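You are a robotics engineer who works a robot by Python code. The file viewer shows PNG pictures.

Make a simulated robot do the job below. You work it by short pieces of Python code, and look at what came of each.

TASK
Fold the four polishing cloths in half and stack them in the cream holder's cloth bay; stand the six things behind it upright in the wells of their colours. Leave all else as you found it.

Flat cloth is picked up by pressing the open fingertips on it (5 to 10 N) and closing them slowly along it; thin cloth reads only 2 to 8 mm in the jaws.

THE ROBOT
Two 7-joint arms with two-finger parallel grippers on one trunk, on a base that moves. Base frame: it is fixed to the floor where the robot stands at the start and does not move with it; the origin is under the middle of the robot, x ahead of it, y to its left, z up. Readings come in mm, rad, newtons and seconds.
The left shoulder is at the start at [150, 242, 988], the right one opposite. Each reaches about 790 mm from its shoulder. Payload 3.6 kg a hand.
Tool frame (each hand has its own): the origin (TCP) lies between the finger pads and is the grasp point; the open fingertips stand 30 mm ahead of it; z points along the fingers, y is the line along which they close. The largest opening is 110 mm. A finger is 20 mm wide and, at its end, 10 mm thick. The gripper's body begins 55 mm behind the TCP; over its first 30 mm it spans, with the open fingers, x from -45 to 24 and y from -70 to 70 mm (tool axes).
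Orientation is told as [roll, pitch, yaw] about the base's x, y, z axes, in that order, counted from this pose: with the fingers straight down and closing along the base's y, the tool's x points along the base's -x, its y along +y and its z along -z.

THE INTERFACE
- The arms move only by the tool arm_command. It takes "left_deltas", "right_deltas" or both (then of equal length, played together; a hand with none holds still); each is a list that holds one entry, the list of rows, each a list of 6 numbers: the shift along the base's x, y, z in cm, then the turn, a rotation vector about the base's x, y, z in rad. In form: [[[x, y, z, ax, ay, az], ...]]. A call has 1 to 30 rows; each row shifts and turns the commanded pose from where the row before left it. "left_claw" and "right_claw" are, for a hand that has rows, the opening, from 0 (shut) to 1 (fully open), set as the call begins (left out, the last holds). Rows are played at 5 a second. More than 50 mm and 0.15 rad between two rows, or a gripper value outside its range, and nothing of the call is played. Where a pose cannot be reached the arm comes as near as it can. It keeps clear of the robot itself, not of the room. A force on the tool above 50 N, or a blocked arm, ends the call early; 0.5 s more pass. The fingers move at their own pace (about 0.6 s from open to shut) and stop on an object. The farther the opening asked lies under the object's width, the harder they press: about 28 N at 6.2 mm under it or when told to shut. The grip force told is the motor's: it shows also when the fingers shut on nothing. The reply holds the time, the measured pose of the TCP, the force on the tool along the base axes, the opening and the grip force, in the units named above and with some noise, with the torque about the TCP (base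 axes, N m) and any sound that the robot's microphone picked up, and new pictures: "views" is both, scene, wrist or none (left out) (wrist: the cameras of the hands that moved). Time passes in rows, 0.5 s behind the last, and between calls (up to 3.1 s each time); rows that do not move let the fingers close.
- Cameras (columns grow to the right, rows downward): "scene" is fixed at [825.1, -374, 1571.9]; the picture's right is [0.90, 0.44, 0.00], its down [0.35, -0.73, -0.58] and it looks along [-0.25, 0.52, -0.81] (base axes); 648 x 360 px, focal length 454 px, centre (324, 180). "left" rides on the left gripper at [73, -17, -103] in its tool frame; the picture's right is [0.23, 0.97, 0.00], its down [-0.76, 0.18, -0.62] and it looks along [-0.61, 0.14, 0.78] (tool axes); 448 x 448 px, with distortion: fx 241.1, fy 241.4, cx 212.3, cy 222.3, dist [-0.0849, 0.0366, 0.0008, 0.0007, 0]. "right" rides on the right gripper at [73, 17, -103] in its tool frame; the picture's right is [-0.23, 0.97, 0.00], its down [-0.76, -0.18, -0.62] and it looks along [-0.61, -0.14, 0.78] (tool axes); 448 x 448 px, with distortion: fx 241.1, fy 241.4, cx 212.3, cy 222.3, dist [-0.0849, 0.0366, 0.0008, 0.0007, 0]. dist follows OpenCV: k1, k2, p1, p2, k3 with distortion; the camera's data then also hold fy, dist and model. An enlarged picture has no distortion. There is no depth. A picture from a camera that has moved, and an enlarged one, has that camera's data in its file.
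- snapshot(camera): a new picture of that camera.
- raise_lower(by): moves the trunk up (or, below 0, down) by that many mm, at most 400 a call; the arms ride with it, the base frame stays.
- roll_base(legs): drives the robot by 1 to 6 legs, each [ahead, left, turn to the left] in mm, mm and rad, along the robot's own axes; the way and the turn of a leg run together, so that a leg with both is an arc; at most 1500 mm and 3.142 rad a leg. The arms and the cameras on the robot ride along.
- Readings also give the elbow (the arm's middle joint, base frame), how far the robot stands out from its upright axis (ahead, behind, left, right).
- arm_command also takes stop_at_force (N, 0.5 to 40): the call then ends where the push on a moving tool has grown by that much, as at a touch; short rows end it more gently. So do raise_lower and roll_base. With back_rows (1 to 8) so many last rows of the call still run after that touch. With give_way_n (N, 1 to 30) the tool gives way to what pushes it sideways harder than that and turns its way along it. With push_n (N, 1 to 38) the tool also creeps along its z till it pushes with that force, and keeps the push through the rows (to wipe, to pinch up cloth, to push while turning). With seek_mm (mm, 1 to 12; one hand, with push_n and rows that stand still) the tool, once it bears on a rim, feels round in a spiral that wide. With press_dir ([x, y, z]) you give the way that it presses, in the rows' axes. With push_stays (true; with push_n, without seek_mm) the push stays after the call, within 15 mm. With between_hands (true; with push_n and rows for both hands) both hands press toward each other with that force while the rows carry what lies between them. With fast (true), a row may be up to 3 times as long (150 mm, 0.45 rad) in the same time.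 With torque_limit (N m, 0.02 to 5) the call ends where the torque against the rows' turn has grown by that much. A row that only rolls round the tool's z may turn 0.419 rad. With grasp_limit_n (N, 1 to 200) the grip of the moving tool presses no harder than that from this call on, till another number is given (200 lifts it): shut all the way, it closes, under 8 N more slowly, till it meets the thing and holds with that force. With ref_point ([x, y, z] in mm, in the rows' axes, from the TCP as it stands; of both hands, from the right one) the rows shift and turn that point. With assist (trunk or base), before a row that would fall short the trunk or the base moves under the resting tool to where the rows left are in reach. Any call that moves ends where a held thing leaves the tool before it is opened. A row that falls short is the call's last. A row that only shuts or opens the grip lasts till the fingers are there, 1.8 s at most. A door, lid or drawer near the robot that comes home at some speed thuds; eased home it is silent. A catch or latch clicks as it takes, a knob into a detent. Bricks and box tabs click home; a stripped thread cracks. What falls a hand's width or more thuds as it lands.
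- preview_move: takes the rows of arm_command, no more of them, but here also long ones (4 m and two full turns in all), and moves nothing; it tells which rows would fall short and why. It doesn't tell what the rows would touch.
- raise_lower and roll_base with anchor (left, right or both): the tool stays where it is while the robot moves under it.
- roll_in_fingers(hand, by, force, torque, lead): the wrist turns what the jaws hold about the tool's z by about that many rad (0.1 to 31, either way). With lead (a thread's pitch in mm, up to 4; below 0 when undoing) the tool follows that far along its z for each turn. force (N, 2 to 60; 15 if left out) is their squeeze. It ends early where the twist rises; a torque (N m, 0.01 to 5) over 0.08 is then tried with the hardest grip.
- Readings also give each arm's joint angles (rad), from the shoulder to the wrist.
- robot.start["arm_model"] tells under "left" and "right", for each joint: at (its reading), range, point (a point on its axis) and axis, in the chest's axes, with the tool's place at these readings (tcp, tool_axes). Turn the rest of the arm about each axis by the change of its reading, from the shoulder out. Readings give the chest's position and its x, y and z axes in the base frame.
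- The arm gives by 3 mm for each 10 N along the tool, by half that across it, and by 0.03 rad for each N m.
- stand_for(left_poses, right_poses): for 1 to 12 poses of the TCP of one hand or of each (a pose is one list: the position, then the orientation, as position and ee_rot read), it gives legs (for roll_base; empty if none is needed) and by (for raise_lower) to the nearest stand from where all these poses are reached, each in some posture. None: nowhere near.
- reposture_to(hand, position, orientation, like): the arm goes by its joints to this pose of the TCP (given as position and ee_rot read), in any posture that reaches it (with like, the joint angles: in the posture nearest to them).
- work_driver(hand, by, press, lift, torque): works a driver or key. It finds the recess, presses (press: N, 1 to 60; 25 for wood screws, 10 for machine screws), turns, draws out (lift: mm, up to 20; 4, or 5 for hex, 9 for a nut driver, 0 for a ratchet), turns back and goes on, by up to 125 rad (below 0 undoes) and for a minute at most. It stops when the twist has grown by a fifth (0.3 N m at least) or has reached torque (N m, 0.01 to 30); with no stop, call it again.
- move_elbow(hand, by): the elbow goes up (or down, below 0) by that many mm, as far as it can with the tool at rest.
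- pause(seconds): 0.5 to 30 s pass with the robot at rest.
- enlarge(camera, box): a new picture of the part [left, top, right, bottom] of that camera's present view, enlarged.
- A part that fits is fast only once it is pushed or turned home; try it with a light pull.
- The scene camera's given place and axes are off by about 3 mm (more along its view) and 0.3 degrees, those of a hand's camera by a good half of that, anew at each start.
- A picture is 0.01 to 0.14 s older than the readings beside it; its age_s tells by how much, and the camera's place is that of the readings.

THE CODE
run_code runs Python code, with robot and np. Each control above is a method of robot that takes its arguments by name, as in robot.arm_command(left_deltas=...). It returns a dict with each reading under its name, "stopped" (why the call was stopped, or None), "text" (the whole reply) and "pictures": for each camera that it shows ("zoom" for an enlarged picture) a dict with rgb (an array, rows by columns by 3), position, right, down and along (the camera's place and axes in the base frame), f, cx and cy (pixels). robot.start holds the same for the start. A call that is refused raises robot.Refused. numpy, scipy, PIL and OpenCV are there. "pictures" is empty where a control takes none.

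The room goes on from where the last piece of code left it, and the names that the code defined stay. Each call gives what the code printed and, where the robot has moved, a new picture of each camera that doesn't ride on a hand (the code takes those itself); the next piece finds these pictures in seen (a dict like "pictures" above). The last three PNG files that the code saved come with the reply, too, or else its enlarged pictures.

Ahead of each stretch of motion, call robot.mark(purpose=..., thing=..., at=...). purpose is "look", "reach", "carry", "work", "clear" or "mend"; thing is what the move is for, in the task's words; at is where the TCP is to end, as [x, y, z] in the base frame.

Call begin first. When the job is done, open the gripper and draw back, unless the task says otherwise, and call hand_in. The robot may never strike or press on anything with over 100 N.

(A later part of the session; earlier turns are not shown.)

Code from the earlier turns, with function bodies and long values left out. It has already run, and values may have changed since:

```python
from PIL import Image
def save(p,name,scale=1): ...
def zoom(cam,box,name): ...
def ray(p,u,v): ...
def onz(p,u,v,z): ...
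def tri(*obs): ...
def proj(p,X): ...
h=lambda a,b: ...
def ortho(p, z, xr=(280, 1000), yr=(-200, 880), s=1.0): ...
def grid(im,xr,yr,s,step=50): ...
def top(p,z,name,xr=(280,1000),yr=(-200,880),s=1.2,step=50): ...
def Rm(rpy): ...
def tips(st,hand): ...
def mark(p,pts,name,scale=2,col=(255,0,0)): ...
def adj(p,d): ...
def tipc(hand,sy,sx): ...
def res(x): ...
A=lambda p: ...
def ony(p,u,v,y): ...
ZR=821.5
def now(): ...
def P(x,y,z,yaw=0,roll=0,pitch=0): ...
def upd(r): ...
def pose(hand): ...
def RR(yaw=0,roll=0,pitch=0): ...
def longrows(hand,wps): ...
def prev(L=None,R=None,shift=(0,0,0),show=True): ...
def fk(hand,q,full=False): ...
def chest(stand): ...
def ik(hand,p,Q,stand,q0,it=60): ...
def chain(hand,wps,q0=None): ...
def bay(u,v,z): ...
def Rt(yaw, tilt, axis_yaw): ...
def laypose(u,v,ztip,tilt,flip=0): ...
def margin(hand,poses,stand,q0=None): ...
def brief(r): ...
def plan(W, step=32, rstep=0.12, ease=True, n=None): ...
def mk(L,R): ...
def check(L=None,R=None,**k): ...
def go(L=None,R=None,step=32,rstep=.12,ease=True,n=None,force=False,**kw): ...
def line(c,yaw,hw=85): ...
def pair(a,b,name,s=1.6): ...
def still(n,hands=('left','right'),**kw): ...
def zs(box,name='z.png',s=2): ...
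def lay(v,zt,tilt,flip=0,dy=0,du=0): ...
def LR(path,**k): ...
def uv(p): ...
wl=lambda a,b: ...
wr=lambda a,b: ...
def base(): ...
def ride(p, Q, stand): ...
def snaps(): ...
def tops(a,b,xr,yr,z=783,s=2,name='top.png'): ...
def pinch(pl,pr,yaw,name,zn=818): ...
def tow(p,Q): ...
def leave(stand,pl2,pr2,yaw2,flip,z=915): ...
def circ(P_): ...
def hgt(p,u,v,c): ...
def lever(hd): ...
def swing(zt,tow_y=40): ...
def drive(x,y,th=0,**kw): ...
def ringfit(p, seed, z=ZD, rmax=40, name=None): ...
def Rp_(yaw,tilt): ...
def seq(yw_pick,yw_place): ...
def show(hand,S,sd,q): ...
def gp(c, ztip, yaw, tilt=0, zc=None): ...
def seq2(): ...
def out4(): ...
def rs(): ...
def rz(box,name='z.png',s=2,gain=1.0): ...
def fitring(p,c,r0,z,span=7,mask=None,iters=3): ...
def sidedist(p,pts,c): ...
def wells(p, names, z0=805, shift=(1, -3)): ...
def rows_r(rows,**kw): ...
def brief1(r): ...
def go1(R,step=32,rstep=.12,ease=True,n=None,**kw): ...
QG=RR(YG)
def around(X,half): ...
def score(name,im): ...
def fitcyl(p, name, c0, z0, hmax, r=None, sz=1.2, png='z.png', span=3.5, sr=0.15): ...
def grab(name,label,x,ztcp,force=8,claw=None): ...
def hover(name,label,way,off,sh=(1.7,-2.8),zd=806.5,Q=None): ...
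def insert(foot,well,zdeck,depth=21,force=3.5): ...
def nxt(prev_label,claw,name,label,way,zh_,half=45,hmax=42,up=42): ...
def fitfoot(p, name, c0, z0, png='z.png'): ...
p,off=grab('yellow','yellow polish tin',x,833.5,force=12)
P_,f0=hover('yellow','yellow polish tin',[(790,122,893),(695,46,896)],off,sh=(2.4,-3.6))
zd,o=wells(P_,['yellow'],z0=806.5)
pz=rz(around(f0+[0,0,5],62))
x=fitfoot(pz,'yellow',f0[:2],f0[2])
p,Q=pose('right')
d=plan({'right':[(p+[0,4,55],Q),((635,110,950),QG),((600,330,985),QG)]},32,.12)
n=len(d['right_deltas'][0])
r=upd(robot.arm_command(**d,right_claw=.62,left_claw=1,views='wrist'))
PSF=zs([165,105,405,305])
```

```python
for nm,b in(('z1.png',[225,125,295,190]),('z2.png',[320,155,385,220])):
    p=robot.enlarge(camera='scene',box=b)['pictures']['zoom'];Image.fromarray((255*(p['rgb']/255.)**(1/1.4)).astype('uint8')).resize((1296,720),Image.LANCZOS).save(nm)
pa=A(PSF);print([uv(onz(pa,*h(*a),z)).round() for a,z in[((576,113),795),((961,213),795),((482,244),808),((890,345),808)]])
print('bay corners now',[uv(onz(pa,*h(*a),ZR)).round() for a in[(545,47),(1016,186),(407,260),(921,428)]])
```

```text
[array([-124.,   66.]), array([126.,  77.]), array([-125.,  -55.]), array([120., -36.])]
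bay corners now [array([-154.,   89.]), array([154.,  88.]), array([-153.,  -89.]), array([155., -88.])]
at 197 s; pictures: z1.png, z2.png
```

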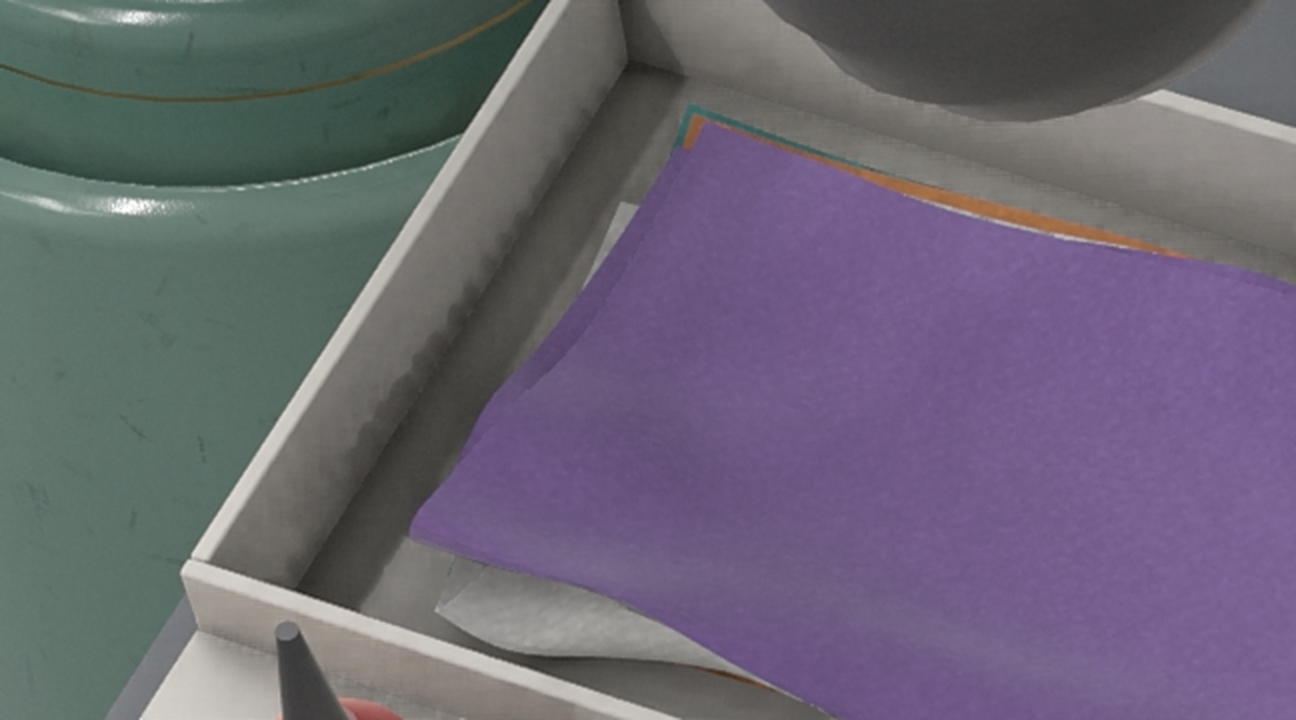

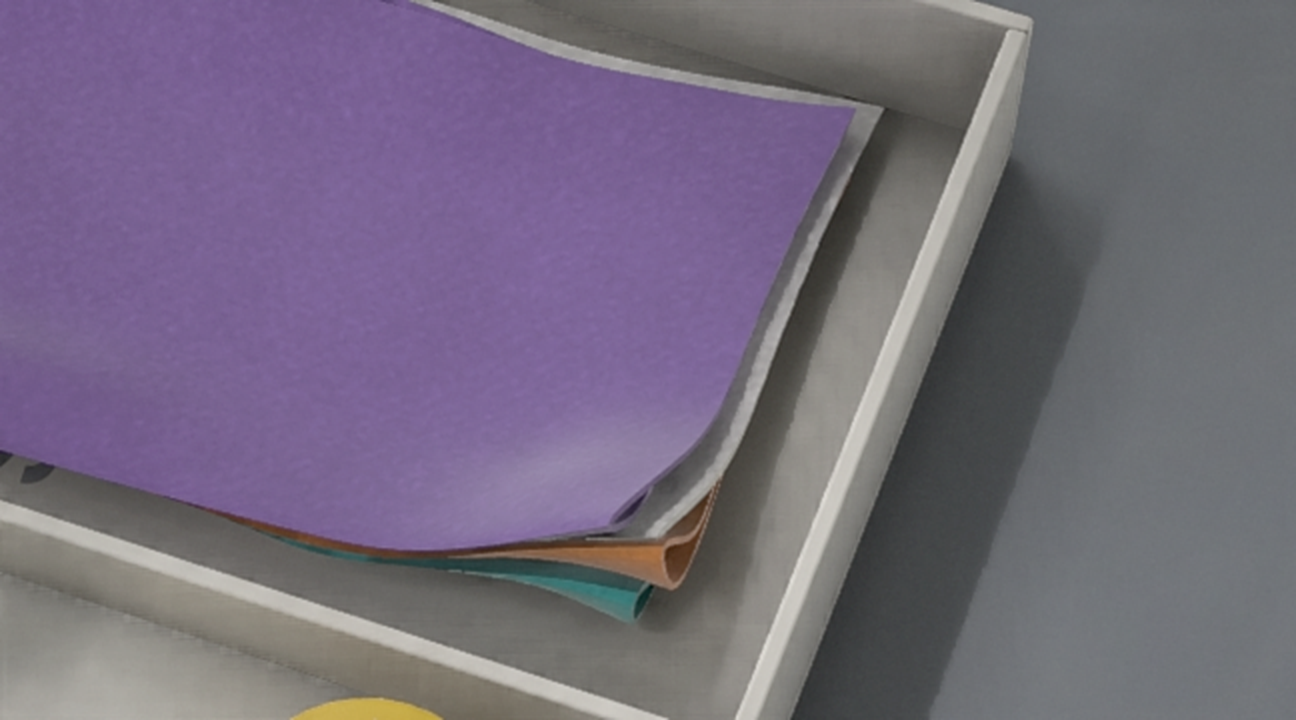

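Request:
hand_in()

```text
Handed in.
```

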